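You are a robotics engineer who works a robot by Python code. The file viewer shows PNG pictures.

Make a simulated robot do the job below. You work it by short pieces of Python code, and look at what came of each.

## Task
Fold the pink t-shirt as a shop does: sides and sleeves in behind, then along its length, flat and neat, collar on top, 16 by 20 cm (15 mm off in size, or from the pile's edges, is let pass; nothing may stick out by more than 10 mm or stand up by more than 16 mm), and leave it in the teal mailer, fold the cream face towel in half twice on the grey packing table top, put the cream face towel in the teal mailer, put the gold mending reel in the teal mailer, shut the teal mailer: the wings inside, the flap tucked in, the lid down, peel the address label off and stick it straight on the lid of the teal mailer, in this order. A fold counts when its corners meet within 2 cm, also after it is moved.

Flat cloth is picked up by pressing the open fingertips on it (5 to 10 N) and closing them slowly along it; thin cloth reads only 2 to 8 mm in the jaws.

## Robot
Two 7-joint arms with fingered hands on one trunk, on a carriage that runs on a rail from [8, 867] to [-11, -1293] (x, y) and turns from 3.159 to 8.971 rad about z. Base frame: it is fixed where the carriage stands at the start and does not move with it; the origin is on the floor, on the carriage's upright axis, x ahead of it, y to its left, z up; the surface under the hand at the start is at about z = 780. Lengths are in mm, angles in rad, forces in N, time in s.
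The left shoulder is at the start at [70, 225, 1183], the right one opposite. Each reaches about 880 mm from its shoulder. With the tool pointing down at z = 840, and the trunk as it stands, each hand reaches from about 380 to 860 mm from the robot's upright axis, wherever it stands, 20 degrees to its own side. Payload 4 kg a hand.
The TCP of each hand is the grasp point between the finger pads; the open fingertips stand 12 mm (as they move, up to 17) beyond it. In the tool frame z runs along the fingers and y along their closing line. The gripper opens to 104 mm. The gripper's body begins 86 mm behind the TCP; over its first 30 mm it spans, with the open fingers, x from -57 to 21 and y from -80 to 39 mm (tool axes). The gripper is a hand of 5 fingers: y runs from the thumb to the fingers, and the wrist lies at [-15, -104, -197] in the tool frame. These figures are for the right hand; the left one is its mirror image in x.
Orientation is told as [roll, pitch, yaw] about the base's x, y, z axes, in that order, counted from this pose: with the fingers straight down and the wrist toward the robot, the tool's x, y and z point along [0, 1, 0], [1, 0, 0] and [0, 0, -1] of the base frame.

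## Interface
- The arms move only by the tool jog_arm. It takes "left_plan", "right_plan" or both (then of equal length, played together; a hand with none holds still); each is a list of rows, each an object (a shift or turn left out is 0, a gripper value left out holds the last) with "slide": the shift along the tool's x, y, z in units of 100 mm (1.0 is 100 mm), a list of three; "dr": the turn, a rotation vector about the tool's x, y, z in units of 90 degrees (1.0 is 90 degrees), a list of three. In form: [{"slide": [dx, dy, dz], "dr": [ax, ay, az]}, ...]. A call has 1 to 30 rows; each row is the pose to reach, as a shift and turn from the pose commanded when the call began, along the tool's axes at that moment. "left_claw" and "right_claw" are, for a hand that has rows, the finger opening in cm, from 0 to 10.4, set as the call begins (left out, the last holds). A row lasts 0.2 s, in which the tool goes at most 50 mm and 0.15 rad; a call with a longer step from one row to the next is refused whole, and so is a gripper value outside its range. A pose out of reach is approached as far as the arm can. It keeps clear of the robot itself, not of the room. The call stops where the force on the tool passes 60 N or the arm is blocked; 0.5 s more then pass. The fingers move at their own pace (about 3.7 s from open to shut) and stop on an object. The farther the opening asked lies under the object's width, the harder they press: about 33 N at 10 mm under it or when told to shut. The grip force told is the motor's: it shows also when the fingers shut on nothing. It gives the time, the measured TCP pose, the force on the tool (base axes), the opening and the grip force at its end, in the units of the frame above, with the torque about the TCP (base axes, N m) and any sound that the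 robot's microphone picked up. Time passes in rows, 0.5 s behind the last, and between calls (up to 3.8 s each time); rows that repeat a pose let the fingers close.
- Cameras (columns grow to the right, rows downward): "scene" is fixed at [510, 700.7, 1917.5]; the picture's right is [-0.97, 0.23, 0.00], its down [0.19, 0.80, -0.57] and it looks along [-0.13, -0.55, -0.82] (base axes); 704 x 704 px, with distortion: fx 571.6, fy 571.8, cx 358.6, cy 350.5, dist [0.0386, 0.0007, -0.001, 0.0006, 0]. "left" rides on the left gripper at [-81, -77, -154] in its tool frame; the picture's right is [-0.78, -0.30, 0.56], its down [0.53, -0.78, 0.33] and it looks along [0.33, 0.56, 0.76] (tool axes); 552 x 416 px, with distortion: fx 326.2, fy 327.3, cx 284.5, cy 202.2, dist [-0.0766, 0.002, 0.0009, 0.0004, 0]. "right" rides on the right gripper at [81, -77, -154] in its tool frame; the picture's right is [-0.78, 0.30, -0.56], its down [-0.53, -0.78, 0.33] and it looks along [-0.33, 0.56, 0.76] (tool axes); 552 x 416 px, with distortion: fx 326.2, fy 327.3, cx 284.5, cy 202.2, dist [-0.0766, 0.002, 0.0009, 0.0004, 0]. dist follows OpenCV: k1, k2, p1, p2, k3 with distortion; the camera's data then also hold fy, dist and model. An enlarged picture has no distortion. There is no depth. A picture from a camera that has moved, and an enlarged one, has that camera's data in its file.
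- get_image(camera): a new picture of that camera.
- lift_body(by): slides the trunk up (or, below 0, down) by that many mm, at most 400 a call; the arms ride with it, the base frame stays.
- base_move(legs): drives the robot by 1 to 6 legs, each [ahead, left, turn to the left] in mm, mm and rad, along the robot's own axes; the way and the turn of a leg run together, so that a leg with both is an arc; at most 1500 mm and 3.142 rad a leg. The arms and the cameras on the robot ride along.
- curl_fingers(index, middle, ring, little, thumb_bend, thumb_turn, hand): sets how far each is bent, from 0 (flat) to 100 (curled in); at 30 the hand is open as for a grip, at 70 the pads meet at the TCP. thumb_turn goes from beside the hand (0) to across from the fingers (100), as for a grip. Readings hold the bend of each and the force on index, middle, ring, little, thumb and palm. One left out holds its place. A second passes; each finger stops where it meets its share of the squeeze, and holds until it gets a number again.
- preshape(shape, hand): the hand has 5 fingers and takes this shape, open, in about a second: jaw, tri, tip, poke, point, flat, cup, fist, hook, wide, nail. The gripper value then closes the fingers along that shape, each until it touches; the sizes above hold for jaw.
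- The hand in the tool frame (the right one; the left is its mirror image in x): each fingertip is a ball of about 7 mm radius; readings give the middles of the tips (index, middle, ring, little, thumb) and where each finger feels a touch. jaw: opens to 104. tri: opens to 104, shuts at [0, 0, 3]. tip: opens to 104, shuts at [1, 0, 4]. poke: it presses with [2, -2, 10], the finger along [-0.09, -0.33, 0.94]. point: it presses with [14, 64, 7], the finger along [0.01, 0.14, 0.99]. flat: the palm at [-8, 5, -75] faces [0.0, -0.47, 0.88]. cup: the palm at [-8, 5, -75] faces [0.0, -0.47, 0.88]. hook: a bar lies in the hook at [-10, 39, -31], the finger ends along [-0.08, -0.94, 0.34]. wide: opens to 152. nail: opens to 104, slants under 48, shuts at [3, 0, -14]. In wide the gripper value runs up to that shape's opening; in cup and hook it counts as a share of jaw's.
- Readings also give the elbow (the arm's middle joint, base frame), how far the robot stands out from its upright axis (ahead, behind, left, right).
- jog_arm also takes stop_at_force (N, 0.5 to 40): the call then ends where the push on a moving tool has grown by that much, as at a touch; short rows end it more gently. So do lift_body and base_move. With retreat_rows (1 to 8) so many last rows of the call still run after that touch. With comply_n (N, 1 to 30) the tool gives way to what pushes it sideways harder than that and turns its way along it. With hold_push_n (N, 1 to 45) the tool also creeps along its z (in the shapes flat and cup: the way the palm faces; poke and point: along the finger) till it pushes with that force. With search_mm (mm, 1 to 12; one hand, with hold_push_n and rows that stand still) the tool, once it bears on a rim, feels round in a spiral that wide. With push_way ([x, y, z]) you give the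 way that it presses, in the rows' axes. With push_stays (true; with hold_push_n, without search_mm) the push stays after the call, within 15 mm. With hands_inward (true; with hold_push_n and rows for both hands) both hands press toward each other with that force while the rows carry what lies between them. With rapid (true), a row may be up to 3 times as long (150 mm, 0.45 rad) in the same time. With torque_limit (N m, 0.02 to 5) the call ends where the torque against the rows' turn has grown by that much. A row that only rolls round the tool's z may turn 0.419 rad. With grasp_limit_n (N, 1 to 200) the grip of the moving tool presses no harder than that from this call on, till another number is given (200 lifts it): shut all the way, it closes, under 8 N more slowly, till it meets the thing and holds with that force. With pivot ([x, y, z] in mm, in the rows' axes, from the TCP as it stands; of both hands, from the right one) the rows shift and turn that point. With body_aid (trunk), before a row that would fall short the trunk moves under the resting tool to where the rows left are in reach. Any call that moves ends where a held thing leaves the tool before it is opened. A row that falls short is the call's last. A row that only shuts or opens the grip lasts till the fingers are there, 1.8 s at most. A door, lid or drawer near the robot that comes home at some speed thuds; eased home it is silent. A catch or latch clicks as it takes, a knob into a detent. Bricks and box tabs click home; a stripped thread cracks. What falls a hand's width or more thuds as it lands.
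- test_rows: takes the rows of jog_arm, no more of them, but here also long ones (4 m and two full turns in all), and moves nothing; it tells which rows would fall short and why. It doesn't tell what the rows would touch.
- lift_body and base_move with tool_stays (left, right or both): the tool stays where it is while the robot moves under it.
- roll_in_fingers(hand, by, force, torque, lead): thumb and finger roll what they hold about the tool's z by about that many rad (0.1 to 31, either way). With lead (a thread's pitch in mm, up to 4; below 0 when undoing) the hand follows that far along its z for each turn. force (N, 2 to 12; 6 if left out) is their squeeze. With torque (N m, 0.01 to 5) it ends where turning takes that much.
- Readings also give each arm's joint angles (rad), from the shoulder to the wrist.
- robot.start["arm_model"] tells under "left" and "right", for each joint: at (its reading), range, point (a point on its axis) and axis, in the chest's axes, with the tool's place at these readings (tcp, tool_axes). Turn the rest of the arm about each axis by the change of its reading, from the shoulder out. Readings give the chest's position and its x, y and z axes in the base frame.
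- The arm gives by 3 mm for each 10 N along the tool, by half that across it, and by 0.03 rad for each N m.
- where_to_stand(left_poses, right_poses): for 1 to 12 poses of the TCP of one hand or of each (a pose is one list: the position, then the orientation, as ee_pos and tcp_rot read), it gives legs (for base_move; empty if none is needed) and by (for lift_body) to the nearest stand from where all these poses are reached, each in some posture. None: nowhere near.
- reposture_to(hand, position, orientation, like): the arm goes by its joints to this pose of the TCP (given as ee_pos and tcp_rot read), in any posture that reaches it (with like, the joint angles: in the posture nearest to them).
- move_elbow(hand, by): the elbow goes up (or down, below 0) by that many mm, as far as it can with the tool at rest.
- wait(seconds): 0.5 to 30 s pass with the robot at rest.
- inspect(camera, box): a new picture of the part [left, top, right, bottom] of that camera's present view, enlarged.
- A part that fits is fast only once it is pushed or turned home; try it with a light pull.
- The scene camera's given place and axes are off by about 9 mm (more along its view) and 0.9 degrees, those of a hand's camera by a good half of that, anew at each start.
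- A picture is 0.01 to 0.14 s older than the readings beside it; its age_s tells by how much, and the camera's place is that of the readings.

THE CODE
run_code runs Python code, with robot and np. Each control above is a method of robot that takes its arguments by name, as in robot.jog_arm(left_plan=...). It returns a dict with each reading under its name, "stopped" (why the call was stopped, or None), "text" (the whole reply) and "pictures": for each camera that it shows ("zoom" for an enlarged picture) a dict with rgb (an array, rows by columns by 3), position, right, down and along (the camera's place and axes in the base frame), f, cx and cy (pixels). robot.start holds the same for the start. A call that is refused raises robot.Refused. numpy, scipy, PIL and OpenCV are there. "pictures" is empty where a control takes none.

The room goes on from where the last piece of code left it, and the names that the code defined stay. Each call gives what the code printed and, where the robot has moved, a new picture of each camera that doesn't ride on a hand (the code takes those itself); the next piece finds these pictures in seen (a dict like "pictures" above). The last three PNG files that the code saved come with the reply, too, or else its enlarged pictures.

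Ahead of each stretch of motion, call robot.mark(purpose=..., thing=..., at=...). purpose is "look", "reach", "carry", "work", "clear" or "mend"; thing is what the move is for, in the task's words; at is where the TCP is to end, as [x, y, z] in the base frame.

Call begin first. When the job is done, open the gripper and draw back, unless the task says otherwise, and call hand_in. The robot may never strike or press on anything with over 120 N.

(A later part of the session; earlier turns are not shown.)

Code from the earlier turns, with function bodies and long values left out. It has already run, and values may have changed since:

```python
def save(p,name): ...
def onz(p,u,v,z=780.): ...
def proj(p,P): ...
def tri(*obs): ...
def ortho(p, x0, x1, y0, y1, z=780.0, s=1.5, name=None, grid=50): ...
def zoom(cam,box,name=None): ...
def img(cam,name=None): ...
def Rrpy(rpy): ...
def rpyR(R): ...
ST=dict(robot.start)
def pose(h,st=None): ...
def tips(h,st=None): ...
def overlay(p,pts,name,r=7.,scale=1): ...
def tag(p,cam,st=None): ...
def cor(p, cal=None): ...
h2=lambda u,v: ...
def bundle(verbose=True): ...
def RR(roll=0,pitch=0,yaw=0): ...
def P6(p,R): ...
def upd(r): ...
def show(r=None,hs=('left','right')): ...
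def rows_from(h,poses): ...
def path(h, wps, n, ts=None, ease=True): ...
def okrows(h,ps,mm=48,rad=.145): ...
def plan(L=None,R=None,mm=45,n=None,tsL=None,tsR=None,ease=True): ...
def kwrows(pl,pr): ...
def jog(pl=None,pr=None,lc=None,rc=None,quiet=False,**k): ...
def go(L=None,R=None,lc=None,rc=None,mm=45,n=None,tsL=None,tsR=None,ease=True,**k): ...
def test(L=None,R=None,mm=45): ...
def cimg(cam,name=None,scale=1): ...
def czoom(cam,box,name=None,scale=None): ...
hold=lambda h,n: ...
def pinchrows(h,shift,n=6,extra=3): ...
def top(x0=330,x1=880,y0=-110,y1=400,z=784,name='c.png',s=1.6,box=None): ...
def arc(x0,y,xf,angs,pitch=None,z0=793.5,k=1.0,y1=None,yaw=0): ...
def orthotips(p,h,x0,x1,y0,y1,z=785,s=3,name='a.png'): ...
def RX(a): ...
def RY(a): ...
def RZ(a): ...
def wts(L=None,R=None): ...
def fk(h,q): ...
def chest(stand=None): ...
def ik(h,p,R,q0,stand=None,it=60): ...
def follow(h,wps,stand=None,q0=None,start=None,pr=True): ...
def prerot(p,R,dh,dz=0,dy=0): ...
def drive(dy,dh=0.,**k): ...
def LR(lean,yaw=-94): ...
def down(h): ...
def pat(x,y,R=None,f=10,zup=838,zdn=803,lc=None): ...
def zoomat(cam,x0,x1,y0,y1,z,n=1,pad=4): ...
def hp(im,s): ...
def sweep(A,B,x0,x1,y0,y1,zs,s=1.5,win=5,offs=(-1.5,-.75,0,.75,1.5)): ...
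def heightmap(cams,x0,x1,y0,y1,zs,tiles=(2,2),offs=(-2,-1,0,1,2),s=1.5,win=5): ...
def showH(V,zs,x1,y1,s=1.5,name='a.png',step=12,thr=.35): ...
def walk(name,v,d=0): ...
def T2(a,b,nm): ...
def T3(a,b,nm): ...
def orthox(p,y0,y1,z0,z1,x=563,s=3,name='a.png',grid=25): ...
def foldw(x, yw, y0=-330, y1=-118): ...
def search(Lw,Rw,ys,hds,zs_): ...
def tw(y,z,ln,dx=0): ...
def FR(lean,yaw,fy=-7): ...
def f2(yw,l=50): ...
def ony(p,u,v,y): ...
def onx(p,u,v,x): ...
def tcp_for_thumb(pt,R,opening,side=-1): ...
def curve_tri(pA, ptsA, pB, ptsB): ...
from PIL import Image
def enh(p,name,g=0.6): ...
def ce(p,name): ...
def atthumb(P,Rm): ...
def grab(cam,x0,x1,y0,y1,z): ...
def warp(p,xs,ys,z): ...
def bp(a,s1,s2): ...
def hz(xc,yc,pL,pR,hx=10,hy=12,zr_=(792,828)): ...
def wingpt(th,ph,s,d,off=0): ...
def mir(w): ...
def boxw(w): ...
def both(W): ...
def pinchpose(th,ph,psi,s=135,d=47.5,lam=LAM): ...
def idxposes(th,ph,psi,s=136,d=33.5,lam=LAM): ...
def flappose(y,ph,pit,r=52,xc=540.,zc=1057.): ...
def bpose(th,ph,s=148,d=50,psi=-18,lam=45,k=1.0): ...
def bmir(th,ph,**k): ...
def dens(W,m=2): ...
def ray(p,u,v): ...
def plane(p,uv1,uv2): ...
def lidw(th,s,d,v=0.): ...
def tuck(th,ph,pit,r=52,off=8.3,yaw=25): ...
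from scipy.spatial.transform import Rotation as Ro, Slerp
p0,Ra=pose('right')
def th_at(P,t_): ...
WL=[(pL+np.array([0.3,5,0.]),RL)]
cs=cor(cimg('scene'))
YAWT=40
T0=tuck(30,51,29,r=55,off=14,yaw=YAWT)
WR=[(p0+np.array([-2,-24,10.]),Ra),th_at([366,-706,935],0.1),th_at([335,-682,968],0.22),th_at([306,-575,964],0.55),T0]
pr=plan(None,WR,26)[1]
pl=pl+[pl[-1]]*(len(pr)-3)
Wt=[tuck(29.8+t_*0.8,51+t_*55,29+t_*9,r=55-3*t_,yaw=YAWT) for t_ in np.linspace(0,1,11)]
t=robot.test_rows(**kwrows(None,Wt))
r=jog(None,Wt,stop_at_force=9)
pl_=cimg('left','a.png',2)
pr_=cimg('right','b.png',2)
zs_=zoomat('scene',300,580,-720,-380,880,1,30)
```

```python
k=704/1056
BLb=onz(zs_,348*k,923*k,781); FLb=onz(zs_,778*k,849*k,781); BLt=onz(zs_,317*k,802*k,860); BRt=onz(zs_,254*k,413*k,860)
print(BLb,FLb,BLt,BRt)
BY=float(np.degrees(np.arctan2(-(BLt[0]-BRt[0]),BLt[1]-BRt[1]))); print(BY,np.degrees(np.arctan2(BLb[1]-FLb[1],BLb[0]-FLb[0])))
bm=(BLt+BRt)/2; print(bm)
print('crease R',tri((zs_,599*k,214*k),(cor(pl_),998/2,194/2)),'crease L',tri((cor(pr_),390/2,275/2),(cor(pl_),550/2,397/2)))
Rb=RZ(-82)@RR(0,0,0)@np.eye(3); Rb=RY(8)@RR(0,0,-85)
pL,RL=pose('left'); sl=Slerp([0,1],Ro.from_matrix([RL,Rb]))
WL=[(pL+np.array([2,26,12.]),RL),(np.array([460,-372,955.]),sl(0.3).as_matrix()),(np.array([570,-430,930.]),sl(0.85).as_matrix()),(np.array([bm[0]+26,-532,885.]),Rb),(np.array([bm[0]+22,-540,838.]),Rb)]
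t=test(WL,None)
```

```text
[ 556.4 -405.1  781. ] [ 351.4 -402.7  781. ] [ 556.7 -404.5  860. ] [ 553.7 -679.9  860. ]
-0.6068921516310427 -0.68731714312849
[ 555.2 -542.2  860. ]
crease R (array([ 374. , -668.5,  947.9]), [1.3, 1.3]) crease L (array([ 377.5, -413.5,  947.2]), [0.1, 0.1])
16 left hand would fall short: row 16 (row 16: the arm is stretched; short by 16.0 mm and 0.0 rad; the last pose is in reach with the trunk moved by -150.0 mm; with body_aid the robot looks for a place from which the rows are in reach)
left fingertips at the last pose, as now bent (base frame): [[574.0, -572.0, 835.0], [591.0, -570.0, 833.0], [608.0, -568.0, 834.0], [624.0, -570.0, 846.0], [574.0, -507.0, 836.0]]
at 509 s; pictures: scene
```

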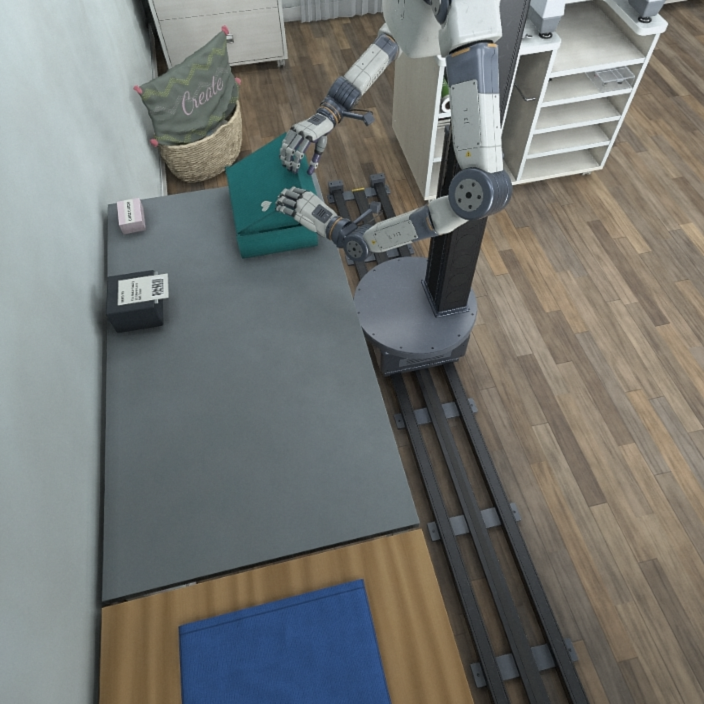

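```python
Rb=RY(-2)@RR(0,0,-80)
sl=Slerp([0,1],Ro.from_matrix([RL,Rb]))
WL=[(pL+np.array([2,26,12.]),RL),(np.array([460,-372,955.]),sl(0.3).as_matrix()),(np.array([570,-430,930.]),sl(0.85).as_matrix()),(np.array([bm[0]+26,-524,888.]),Rb),(np.array([bm[0]+24,-530,845.]),Rb)]
t=test(WL+[(np.array([bm[0]+10,-530,845.]),Rb)],None)
if 'every row' in t['text']:
    robot.mark(purpose='reach',thing='teal mailer back wall',at=[float(bm[0]+15),-530,845])
    r=go(L=WL,lc=30,mm=36)
    r=go(L=[(np.array([bm[0]+15,-530,845.]),Rb)],mm=4,ease=False,stop_at_force=1.5)
    show(r,['right']); print(tips('left'),tips('right'))
    pl_=cimg('left','a.png',2); pr_=cimg('right','b.png',2)
    zs_=zoomat('scene',300,580,-720,-380,880,1,30); Image.fromarray(zs_['rgb']).resize((1056,1056),Image.BICUBIC).save('c.png')
```

```text
15 every row is in reach
left fingertips at the last pose, as now bent (base frame): [[565.0, -563.0, 842.0], [582.0, -559.0, 843.0], [599.0, -556.0, 846.0], [612.0, -556.0, 861.0], [560.0, -498.0, 842.0]]
left [ 578.9 -530.2  845.4] [  2.   -0.4 -80.1] F [-0.3, 0.3, -0.4] open 30.5 grip 0.0 ff [0.0, 0.0, 0.1, 0.0, 0.1, 0.0] elbow [367.0, -289.0, 1251.0]
STOPPED: stopped in row 3 (left hand): the force on the tool changed by as much as was asked; the commanded pose now lies on the row's line, as far along as the tool got
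left [ 574.3 -530.   846.4] [  2.   -0.5 -80.1] F [0.7, 0.2, -0.3] open 30.7 grip 0.0 ff [0.1, 0.1, 0.1, 0.1, 1.0, 0.0] elbow [368.0, -284.0, 1254.0]
STOPPED: stopped in row 3 (left hand): the force on the tool changed by as much as was asked; the commanded pose now lies on the row's line, as far along as the tool got
right [ 358.8 -519.   939.6] [  0.3 -38.   39.8] F [-2.4, 0.3, 2.2] open 59.7 grip 0.1 ff [0.1, 0.0, 0.0, 0.0, 2.2, 0.0] elbow [-17.0, -877.0, 1093.0]
[[ 572.5 -553.   842.7]
 [ 589.3 -549.1  843.2]
 [ 605.  -546.8  847.3]
 [ 619.5 -547.8  861. ]
 [ 570.5 -507.   843. ]] [[ 378.8 -494.8  959. ]
 [ 389.2 -507.4  959.8]
 [ 399.2 -522.4  962.2]
 [ 404.2 -535.   973.1]
 [ 336.9 -537.4  913.6]]
at 515 s; pictures: scene, a.png, b.png, c.png
```

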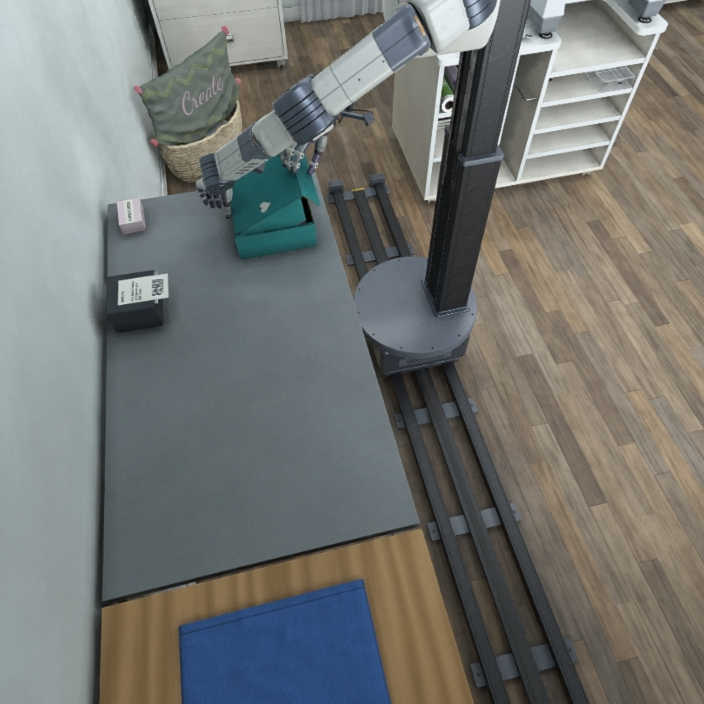

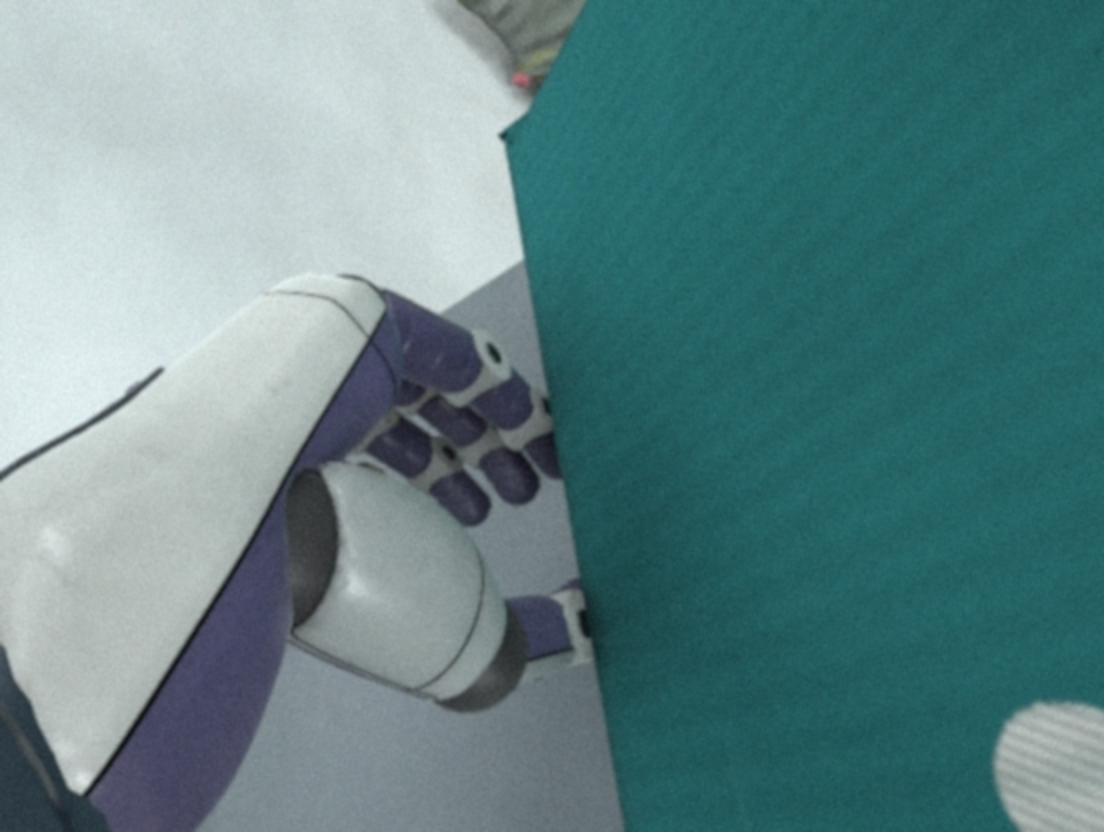

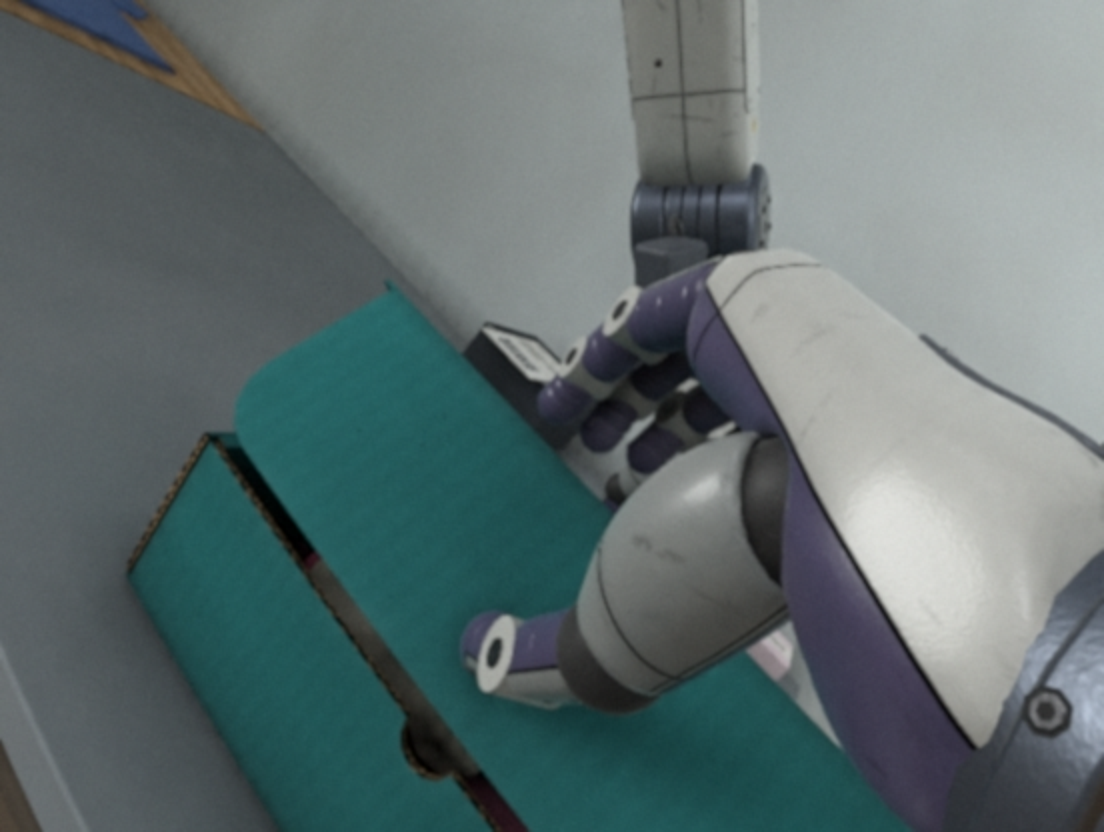

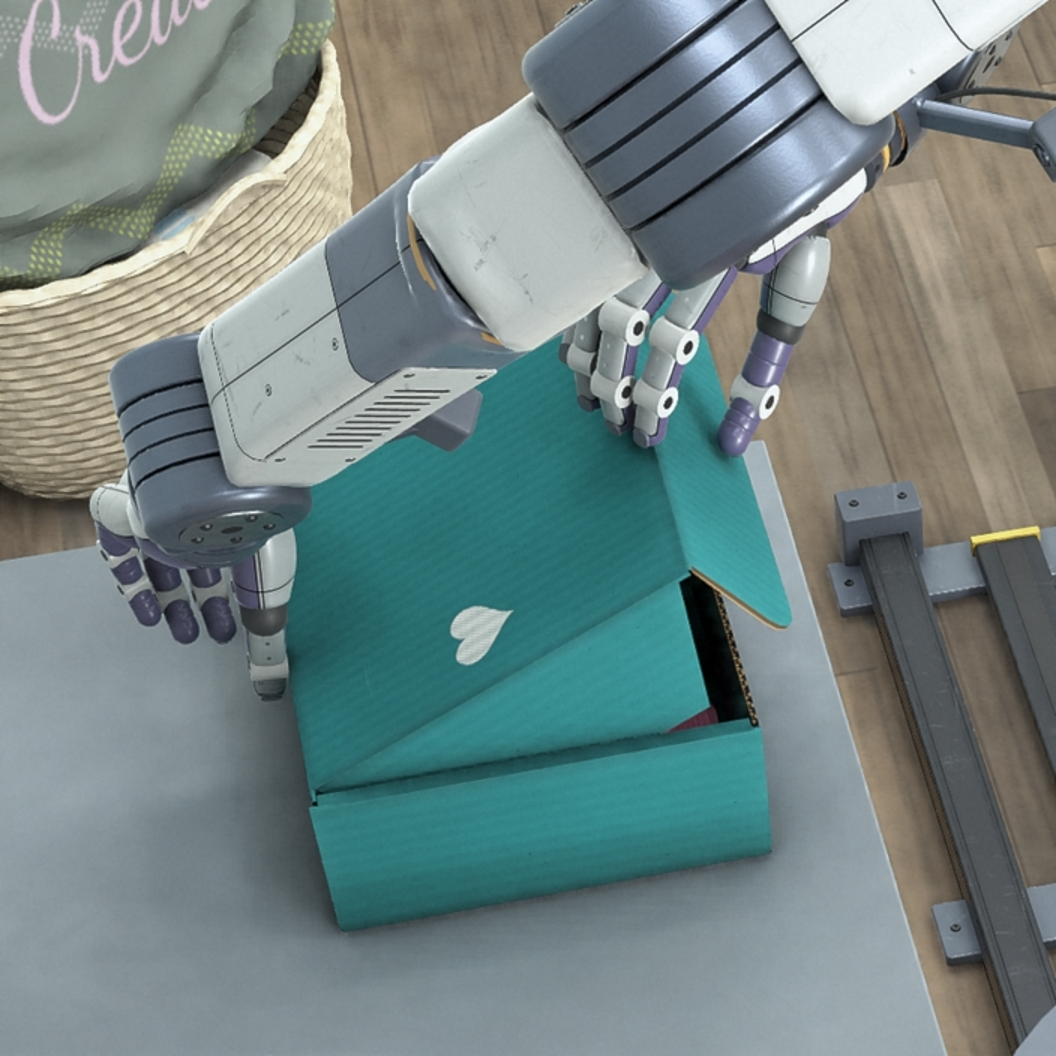

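```python
k=704/1056
BLb=onz(zs_,340*k,930*k,781); FLb=onz(zs_,771*k,851*k,781); BLt=onz(zs_,309*k,808*k,860); BRt=onz(cor(pl_),502/2,135/2,860)
FLt=onz(zs_,761*k,723*k,860)
print(BLb,FLb,BLt,BRt,FLt,'FL by R cam',onz(cor(pr_),208/2,437/2,860))
CLp=tri((zs_,690*k,570*k),(cor(pr_),390/2,283/2)); print('crease L',CLp)
print('notch',onz(cor(pr_),410/2,718/2,860),onz(cor(pr_),457/2,777/2,860))
BY=float(np.degrees(np.arctan2(BLb[1]-FLb[1],BLb[0]-FLb[0]))); print(BY)
HC=BLt+RZ(BY)@np.array([-1.8,-137.5,0]); HC[2]=860; print(HC)
loc=lambda P: RZ(-BY)@(np.array(P)-HC)
c=loc(CLp[0]); th0=np.degrees(np.arctan2(c[2],-c[0])); print('theta',th0,np.hypot(c[0],c[2]))
tl=loc(tips('right')[4]); print(tl)
cx,cz=198.5*np.cos(np.radians(th0)),198.5*np.sin(np.radians(th0))
du,dz=-tl[0]-cx,tl[2]-cz; rr=np.sqrt(du*du+dz*dz-8.3**2); ang=np.degrees(np.arctan2(-dz,du)+np.arctan2(8.3,rr)); print('r',rr,'phi',ang+th0)
```

```text
[ 560.6 -401.6  781. ] [ 354.9 -402.2  781. ] [ 560.6 -401.7  860. ] [ 563.7 -677.6  860. ] [ 353.7 -405.1  860. ] FL by R cam [ 353.5 -404.3  860. ]
crease L (array([ 377.3, -414.9,  946. ]), [0.1, 0.1])
notch [ 354.6 -531.4  860. ] [ 355.6 -554.1  860. ]
0.16116438565886199
[ 559.2 -539.2  860. ]
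theta 25.35022013021535 200.89594152692513
[-222.3    2.4   53.6]
r 52.56322717362483 phi 70.52702768430561
at 515 s; pictures: none, as the robot has not moved
```

```python
HC=np.array([559.5,-539.5,860.]); BY=0.3
Wt=[tuck(25.4-t_*0.9,71+t_*37,38+t_*5,r=52.5-1.5*t_,yaw=YAWT) for t_ in np.linspace(0,1,9)[1:]]
t=robot.test_rows(**kwrows(None,Wt)); print(t['text'][:60])
robot.mark(purpose='work',thing='teal mailer flap',at=[float(v) for v in Wt[-1][0]])
r=jog(None,Wt,stop_at_force=10)
show(r,['left']); print(tips('right'))
pr_=cimg('right','b.png',2)
zs_=zoomat('scene',330,470,-560,-390,880,1,20); Image.fromarray(zs_['rgb']).resize((1056,1056),Image.BICUBIC).save('c.png')
```

```text
every row is in reach
right fingertips at the last pose, as 
right [ 383.6 -524.2  920.2] [ -0.1 -42.6  40. ] F [-4.9, 0.4, 2.0] open 59.5 grip 0.1 ff [0.1, 0.0, 0.0, 0.0, 4.3, 0.1] elbow [-9.0, -862.0, 1086.0]
left [ 574.5 -529.9  846.1] [  2.   -0.4 -80.2] F [2.8, 0.1, 0.7] open 29.1 grip 0.0 ff [0.0, 0.0, 0.0, 0.0, 3.2, 0.0] elbow [368.0, -285.0, 1254.0]
[[ 402.3 -501.1  942.1]
 [ 412.6 -513.7  942.9]
 [ 422.4 -528.8  945.2]
 [ 426.7 -542.   955.8]
 [ 363.2 -541.2  891.7]]
at 517 s; pictures: scene, b.png, c.png
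```

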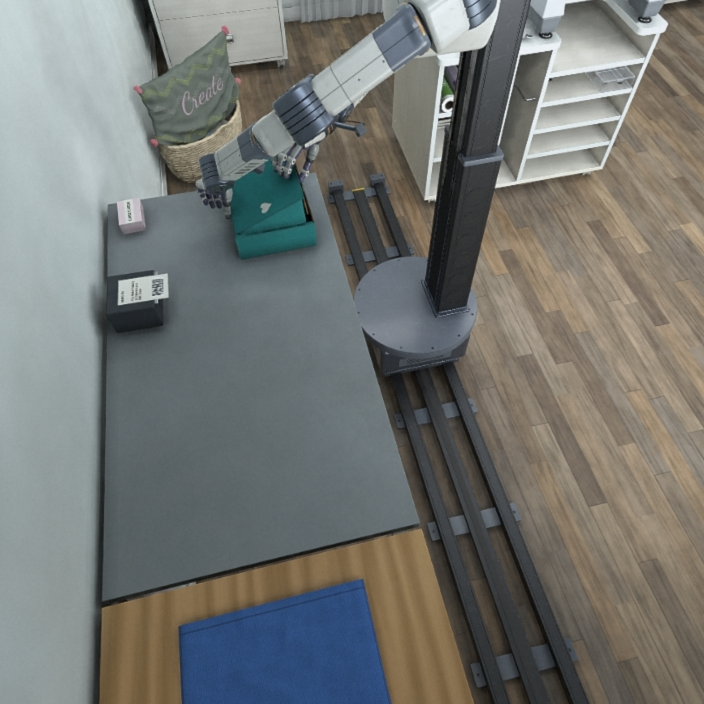

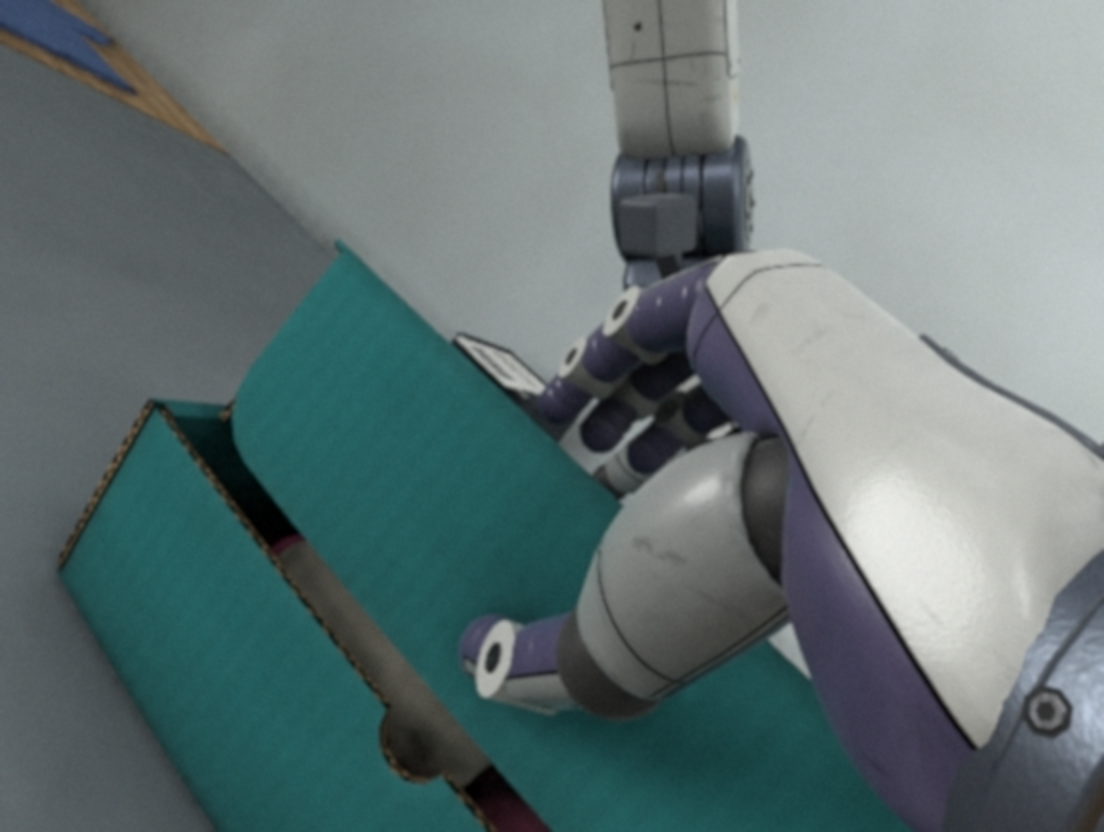

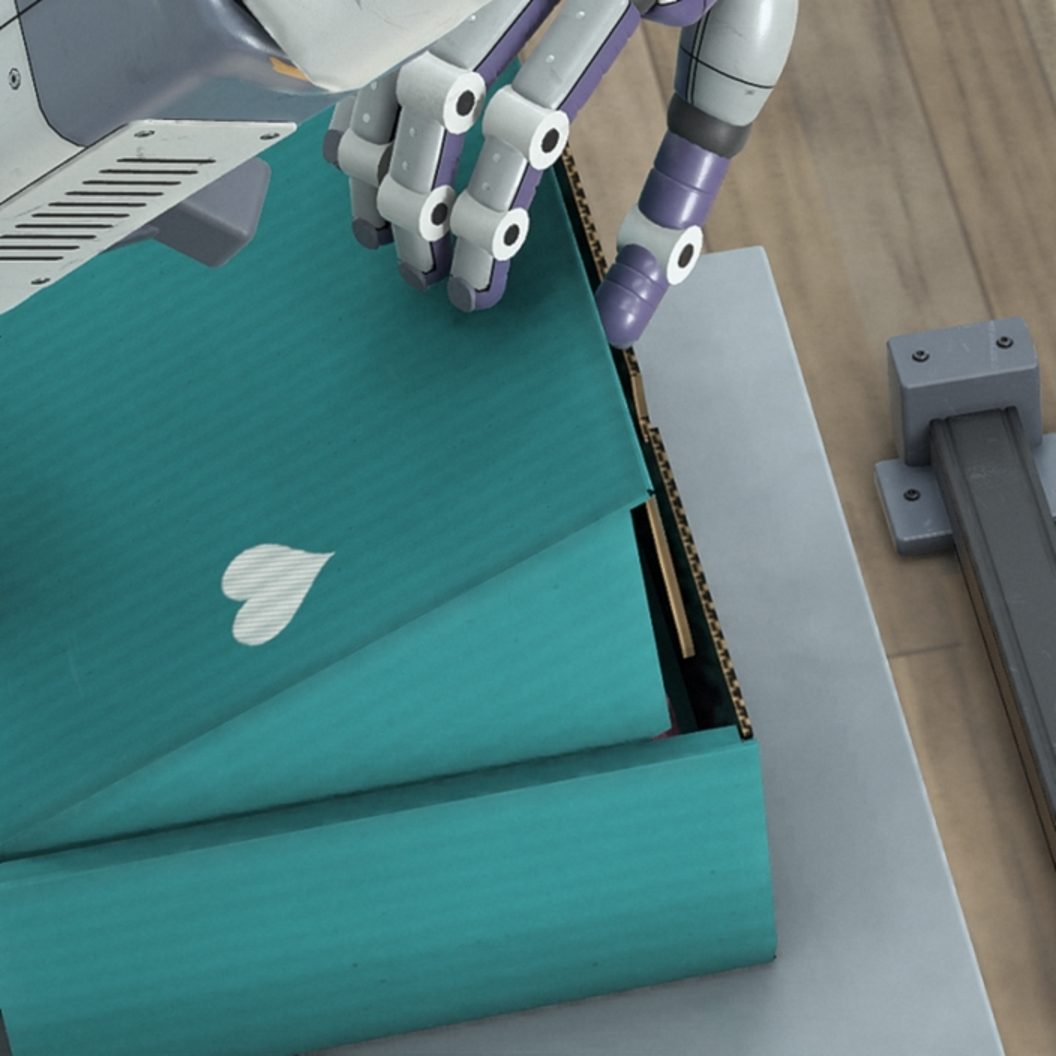

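```python
Wt=[tuck(24.5-t_*7,108-t_*4,43,r=51,yaw=YAWT) for t_ in np.linspace(0,1,7)[1:]]
robot.mark(purpose='work',thing='teal mailer flap',at=[float(v) for v in Wt[-1][0]])
r=jog(None,Wt,stop_at_force=6)
show(r,['left']); print(tips('right'))
pr_=cimg('right','b.png',2)
zs_=zoomat('scene',330,470,-560,-390,880,1,20); Image.fromarray(zs_['rgb']).resize((1056,1056),Image.BICUBIC).save('c.png')
```

```text
right [ 378.7 -524.3  897.3] [  0.3 -43.   39.6] F [-3.8, -0.3, 3.2] open 61.3 grip 0.0 ff [1.2, 0.0, 0.0, 0.0, 2.8, 0.1] elbow [-14.0, -849.0, 1084.0]
left [ 574.7 -529.9  846. ] [  2.   -0.4 -80.2] F [3.0, 0.4, 0.5] open 30.0 grip 0.1 ff [0.0, 0.0, 0.0, 0.0, 3.4, 0.0] elbow [368.0, -285.0, 1254.0]
[[ 398.7 -500.2  919. ]
 [ 407.7 -514.   920.1]
 [ 417.5 -529.2  922.3]
 [ 421.7 -542.4  932.9]
 [ 359.1 -540.1  869.2]]
at 518 s; pictures: scene, b.png, c.png
```

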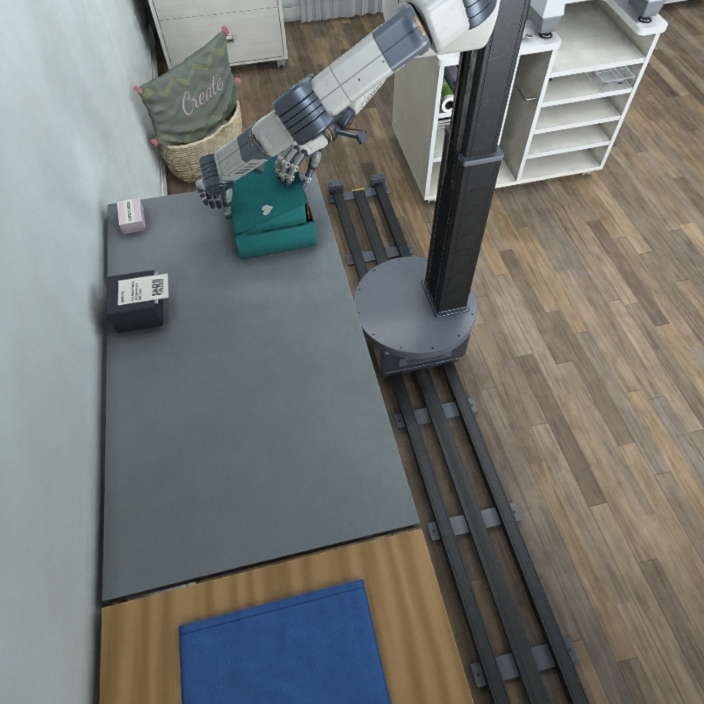

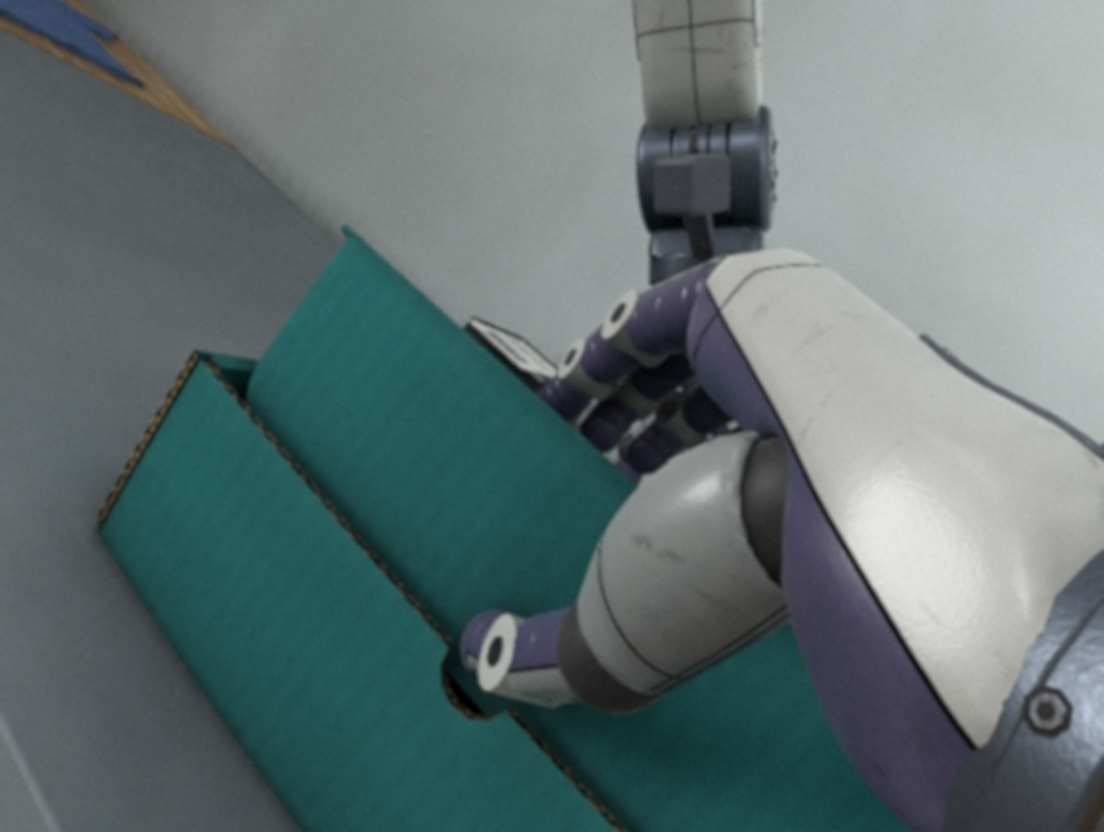

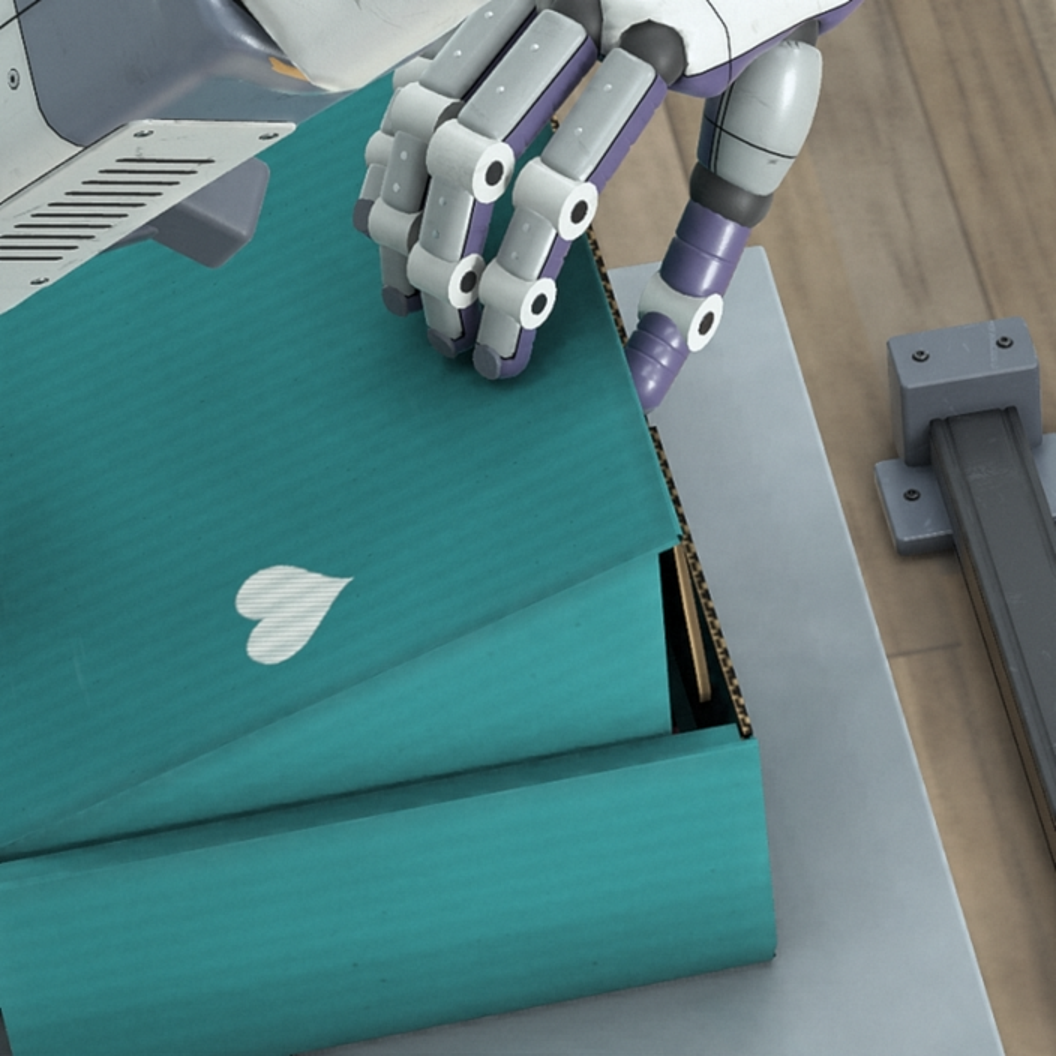

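```python
def press(th,pit,op,s=171.,v=39.):
    Rm=RZ(YAWT)@RR(0,-pit,0); I=np.array([5.8,op/2+7.4,3.5])
    return (lidw(th,s,-7.6,v)-Rm@I,Rm)
print(press(17.5,43,61)[0],pose('right')[0])
Wp=[press(17.5,43-13*t_,61+23*t_) for t_ in (0.25,0.5,0.75,1)]+[press(17.5-14*t_,30-10*t_,84) for t_ in np.linspace(0,1,8)[1:]]
robot.mark(purpose='work',thing='teal mailer lid',at=[float(v) for v in press(0,20,84)[0]])
r=jog(None,Wp,rc=84,stop_at_force=12)
show(r,['left']); print(tips('right'))
if not r['stopped']:
    r=jog(None,[press(th,20,84) for th in (2.5,1.5,0.5,-0.5,-1.5,-2.5)],stop_at_force=9)
    print(tips('right'))
print([l for l in r['text'].split('\n') if 'sound' in l or 'click' in l])
pr_=cimg('right','b.png',2); pl_=cimg('left','a.png',2)
zs_=zoomat('scene',330,580,-700,-390,860,1,20); Image.fromarray(zs_['rgb']).resize((1056,1056),Image.BICUBIC).save('c.png')
```

```text
[ 379.2 -525.1  895.4] [ 378.7 -524.3  897.3]
right [ 357.7 -535.7  864.6] [  0.  -20.5  40.4] F [1.1, 0.4, 3.0] open 84.6 grip 0.1 ff [1.7, 1.1, 0.0, 0.1, 0.0, 0.0] elbow [41.0, -895.0, 1089.0]
left [ 574.3 -530.   845.4] [  2.1  -0.5 -80.1] F [-0.3, 0.0, -0.2] open 29.4 grip 0.0 ff [0.0, 0.0, 0.1, 0.0, 0.0, 0.1] elbow [367.0, -284.0, 1254.0]
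[[ 389.2 -501.4  877.3]
 [ 401.8 -512.9  877.8]
 [ 411.2 -528.3  882.4]
 [ 414.8 -542.4  894.5]
 [ 323.  -564.9  844.3]]
right [ 355.  -536.8  850. ] [ -0.4 -20.7  40. ] F [-1.5, -2.0, 9.4] open 86.3 grip 0.1 ff [0.8, 8.2, 0.0, 0.0, 0.0, 0.1] elbow [33.0, -886.0, 1087.0]
[[ 386.9 -502.3  863.6]
 [ 399.2 -514.4  863.4]
 [ 408.4 -529.8  868.1]
 [ 411.8 -544.   880.3]
 [ 320.2 -565.8  829.6]]
[]
at 523 s; pictures: scene, b.png, a.png, c.png
```

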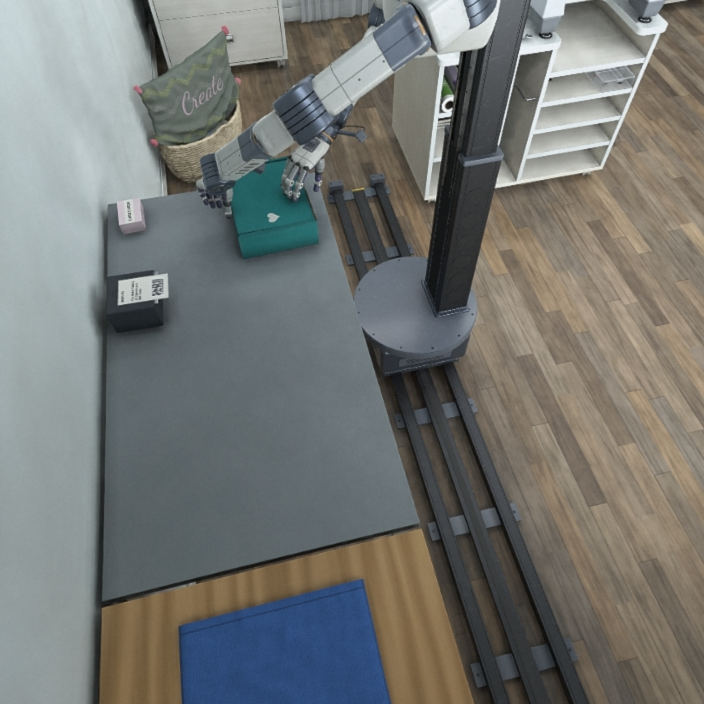

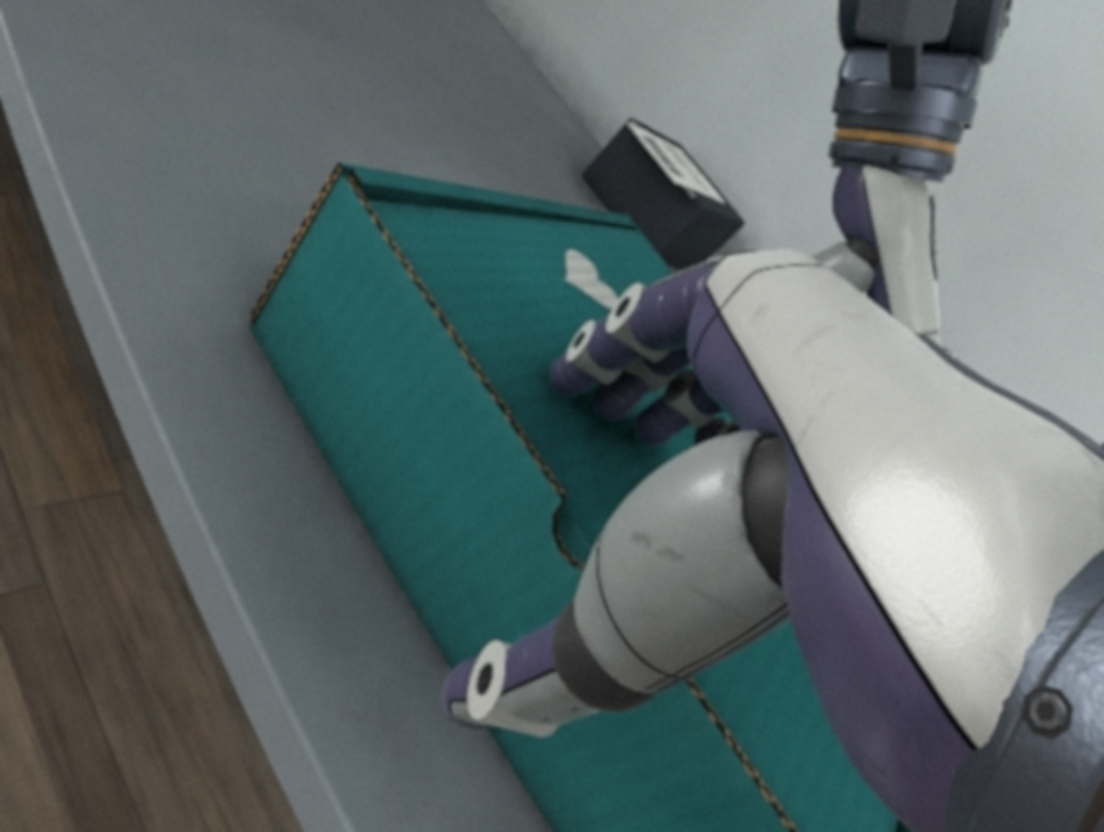

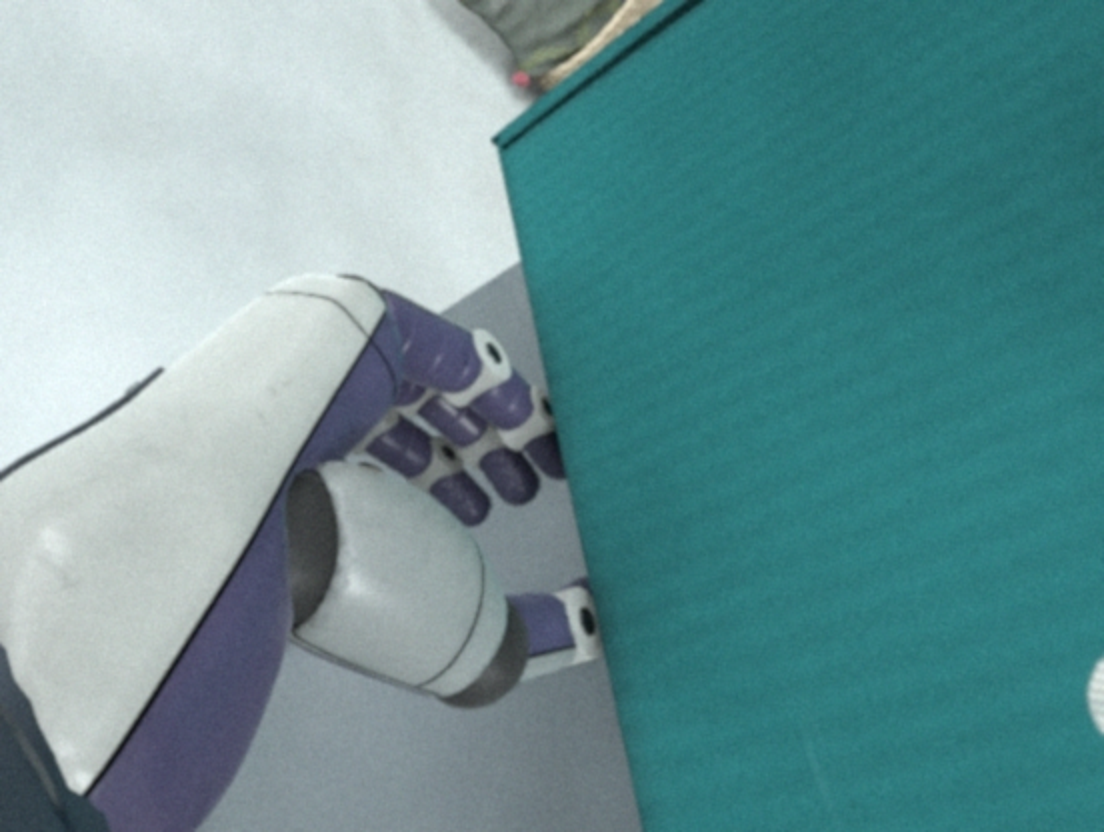

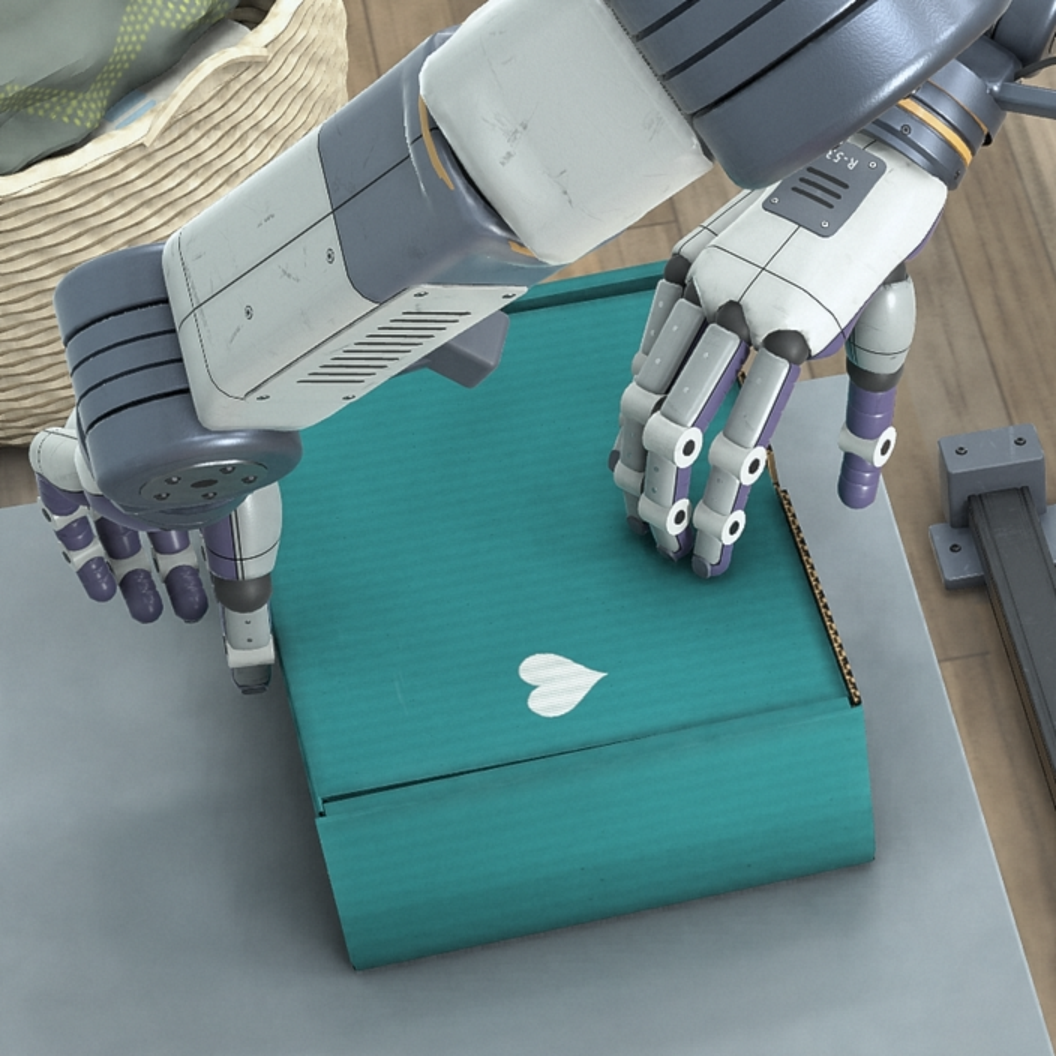

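```python
pR,RRr=pose('right'); pL,RL=pose('left')
WR=[(pR+np.array([0,0,28.]),RRr),(np.array([385,-610,950.]),RZ(50)@RR(0,-12,0)),(np.array([450,-715,1040.]),RR(0,0,65))]
WL=[(pL+np.array([10,2,40.]),RL),(np.array([615,-430,960.]),RZ(-45)@RR(0,-22,0)),(np.array([665,-300,1000.]),RZ(-5)@RR(0,-45,0))]
t=test(WL,WR)
if 'every row' in t['text']:
    robot.mark(purpose='clear',thing='teal mailer',at=[450,-715,945])
    r=go(L=WL,R=WR,lc=30,rc=40,mm=38)
    robot.mark(purpose='reach',thing='address label',at=[750,-290,858])
    r=robot.lift_body(by=-95); upd(r); show(r,['left','right'])
    r=robot.preshape(shape='tri',hand='left'); upd(r)
    pr_=cimg('right','b.png',2); pl_=cimg('left','a.png',2)
    zs_=zoomat('scene',330,580,-700,-390,860,1,20); Image.fromarray(zs_['rgb']).resize((1056,1056),Image.BICUBIC).save('c.png')
```

```text
15 every row is in reach
left fingertips at the last pose, as now bent (base frame): [[683.0, -306.0, 1012.0], [684.0, -289.0, 1012.0], [683.0, -272.0, 1014.0], [677.0, -258.0, 1026.0], [651.0, -298.0, 980.0]]
right fingertips at the last pose, as now bent (base frame): [[468.0, -666.0, 1031.0], [484.0, -673.0, 1031.0], [499.0, -681.0, 1035.0], [511.0, -688.0, 1048.0], [432.0, -759.0, 1033.0]]
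left [ 664.6 -298.8  999.1] [ -0.6 -45.1  -4.4] F [-0.5, 1.0, -1.2] open 29.4 grip 0.1 ff [0.0, 0.0, 0.0, 0.0, 0.1, 0.0] elbow [203.0, -105.0, 1185.0]
right [ 453.6 -713.2 1035.6] [ 0.5  0.4 65.1] F [-0.5, -0.2, 0.1] open 40.1 grip 0.0 ff [0.0, 0.0, 0.1, 0.1, 0.1, 0.0] elbow [210.0, -1049.0, 1269.0]
left [ 664.6 -298.7  904.8] [ -0.5 -45.1  -4.5] F [-0.3, 1.1, -1.3] open 29.4 grip 0.0 ff [0.1, 0.0, 0.0, 0.1, 0.1, 0.0] elbow [203.0, -105.0, 1090.0]
right [ 453.2 -713.   941. ] [ 0.5  0.4 65.1] F [-0.6, -0.2, 0.0] open 40.1 grip 0.1 ff [0.0, 0.0, 0.0, 0.0, 0.0, 0.0] elbow [212.0, -1050.0, 1177.0]
at 530 s; pictures: scene, b.png, a.png, c.png
```

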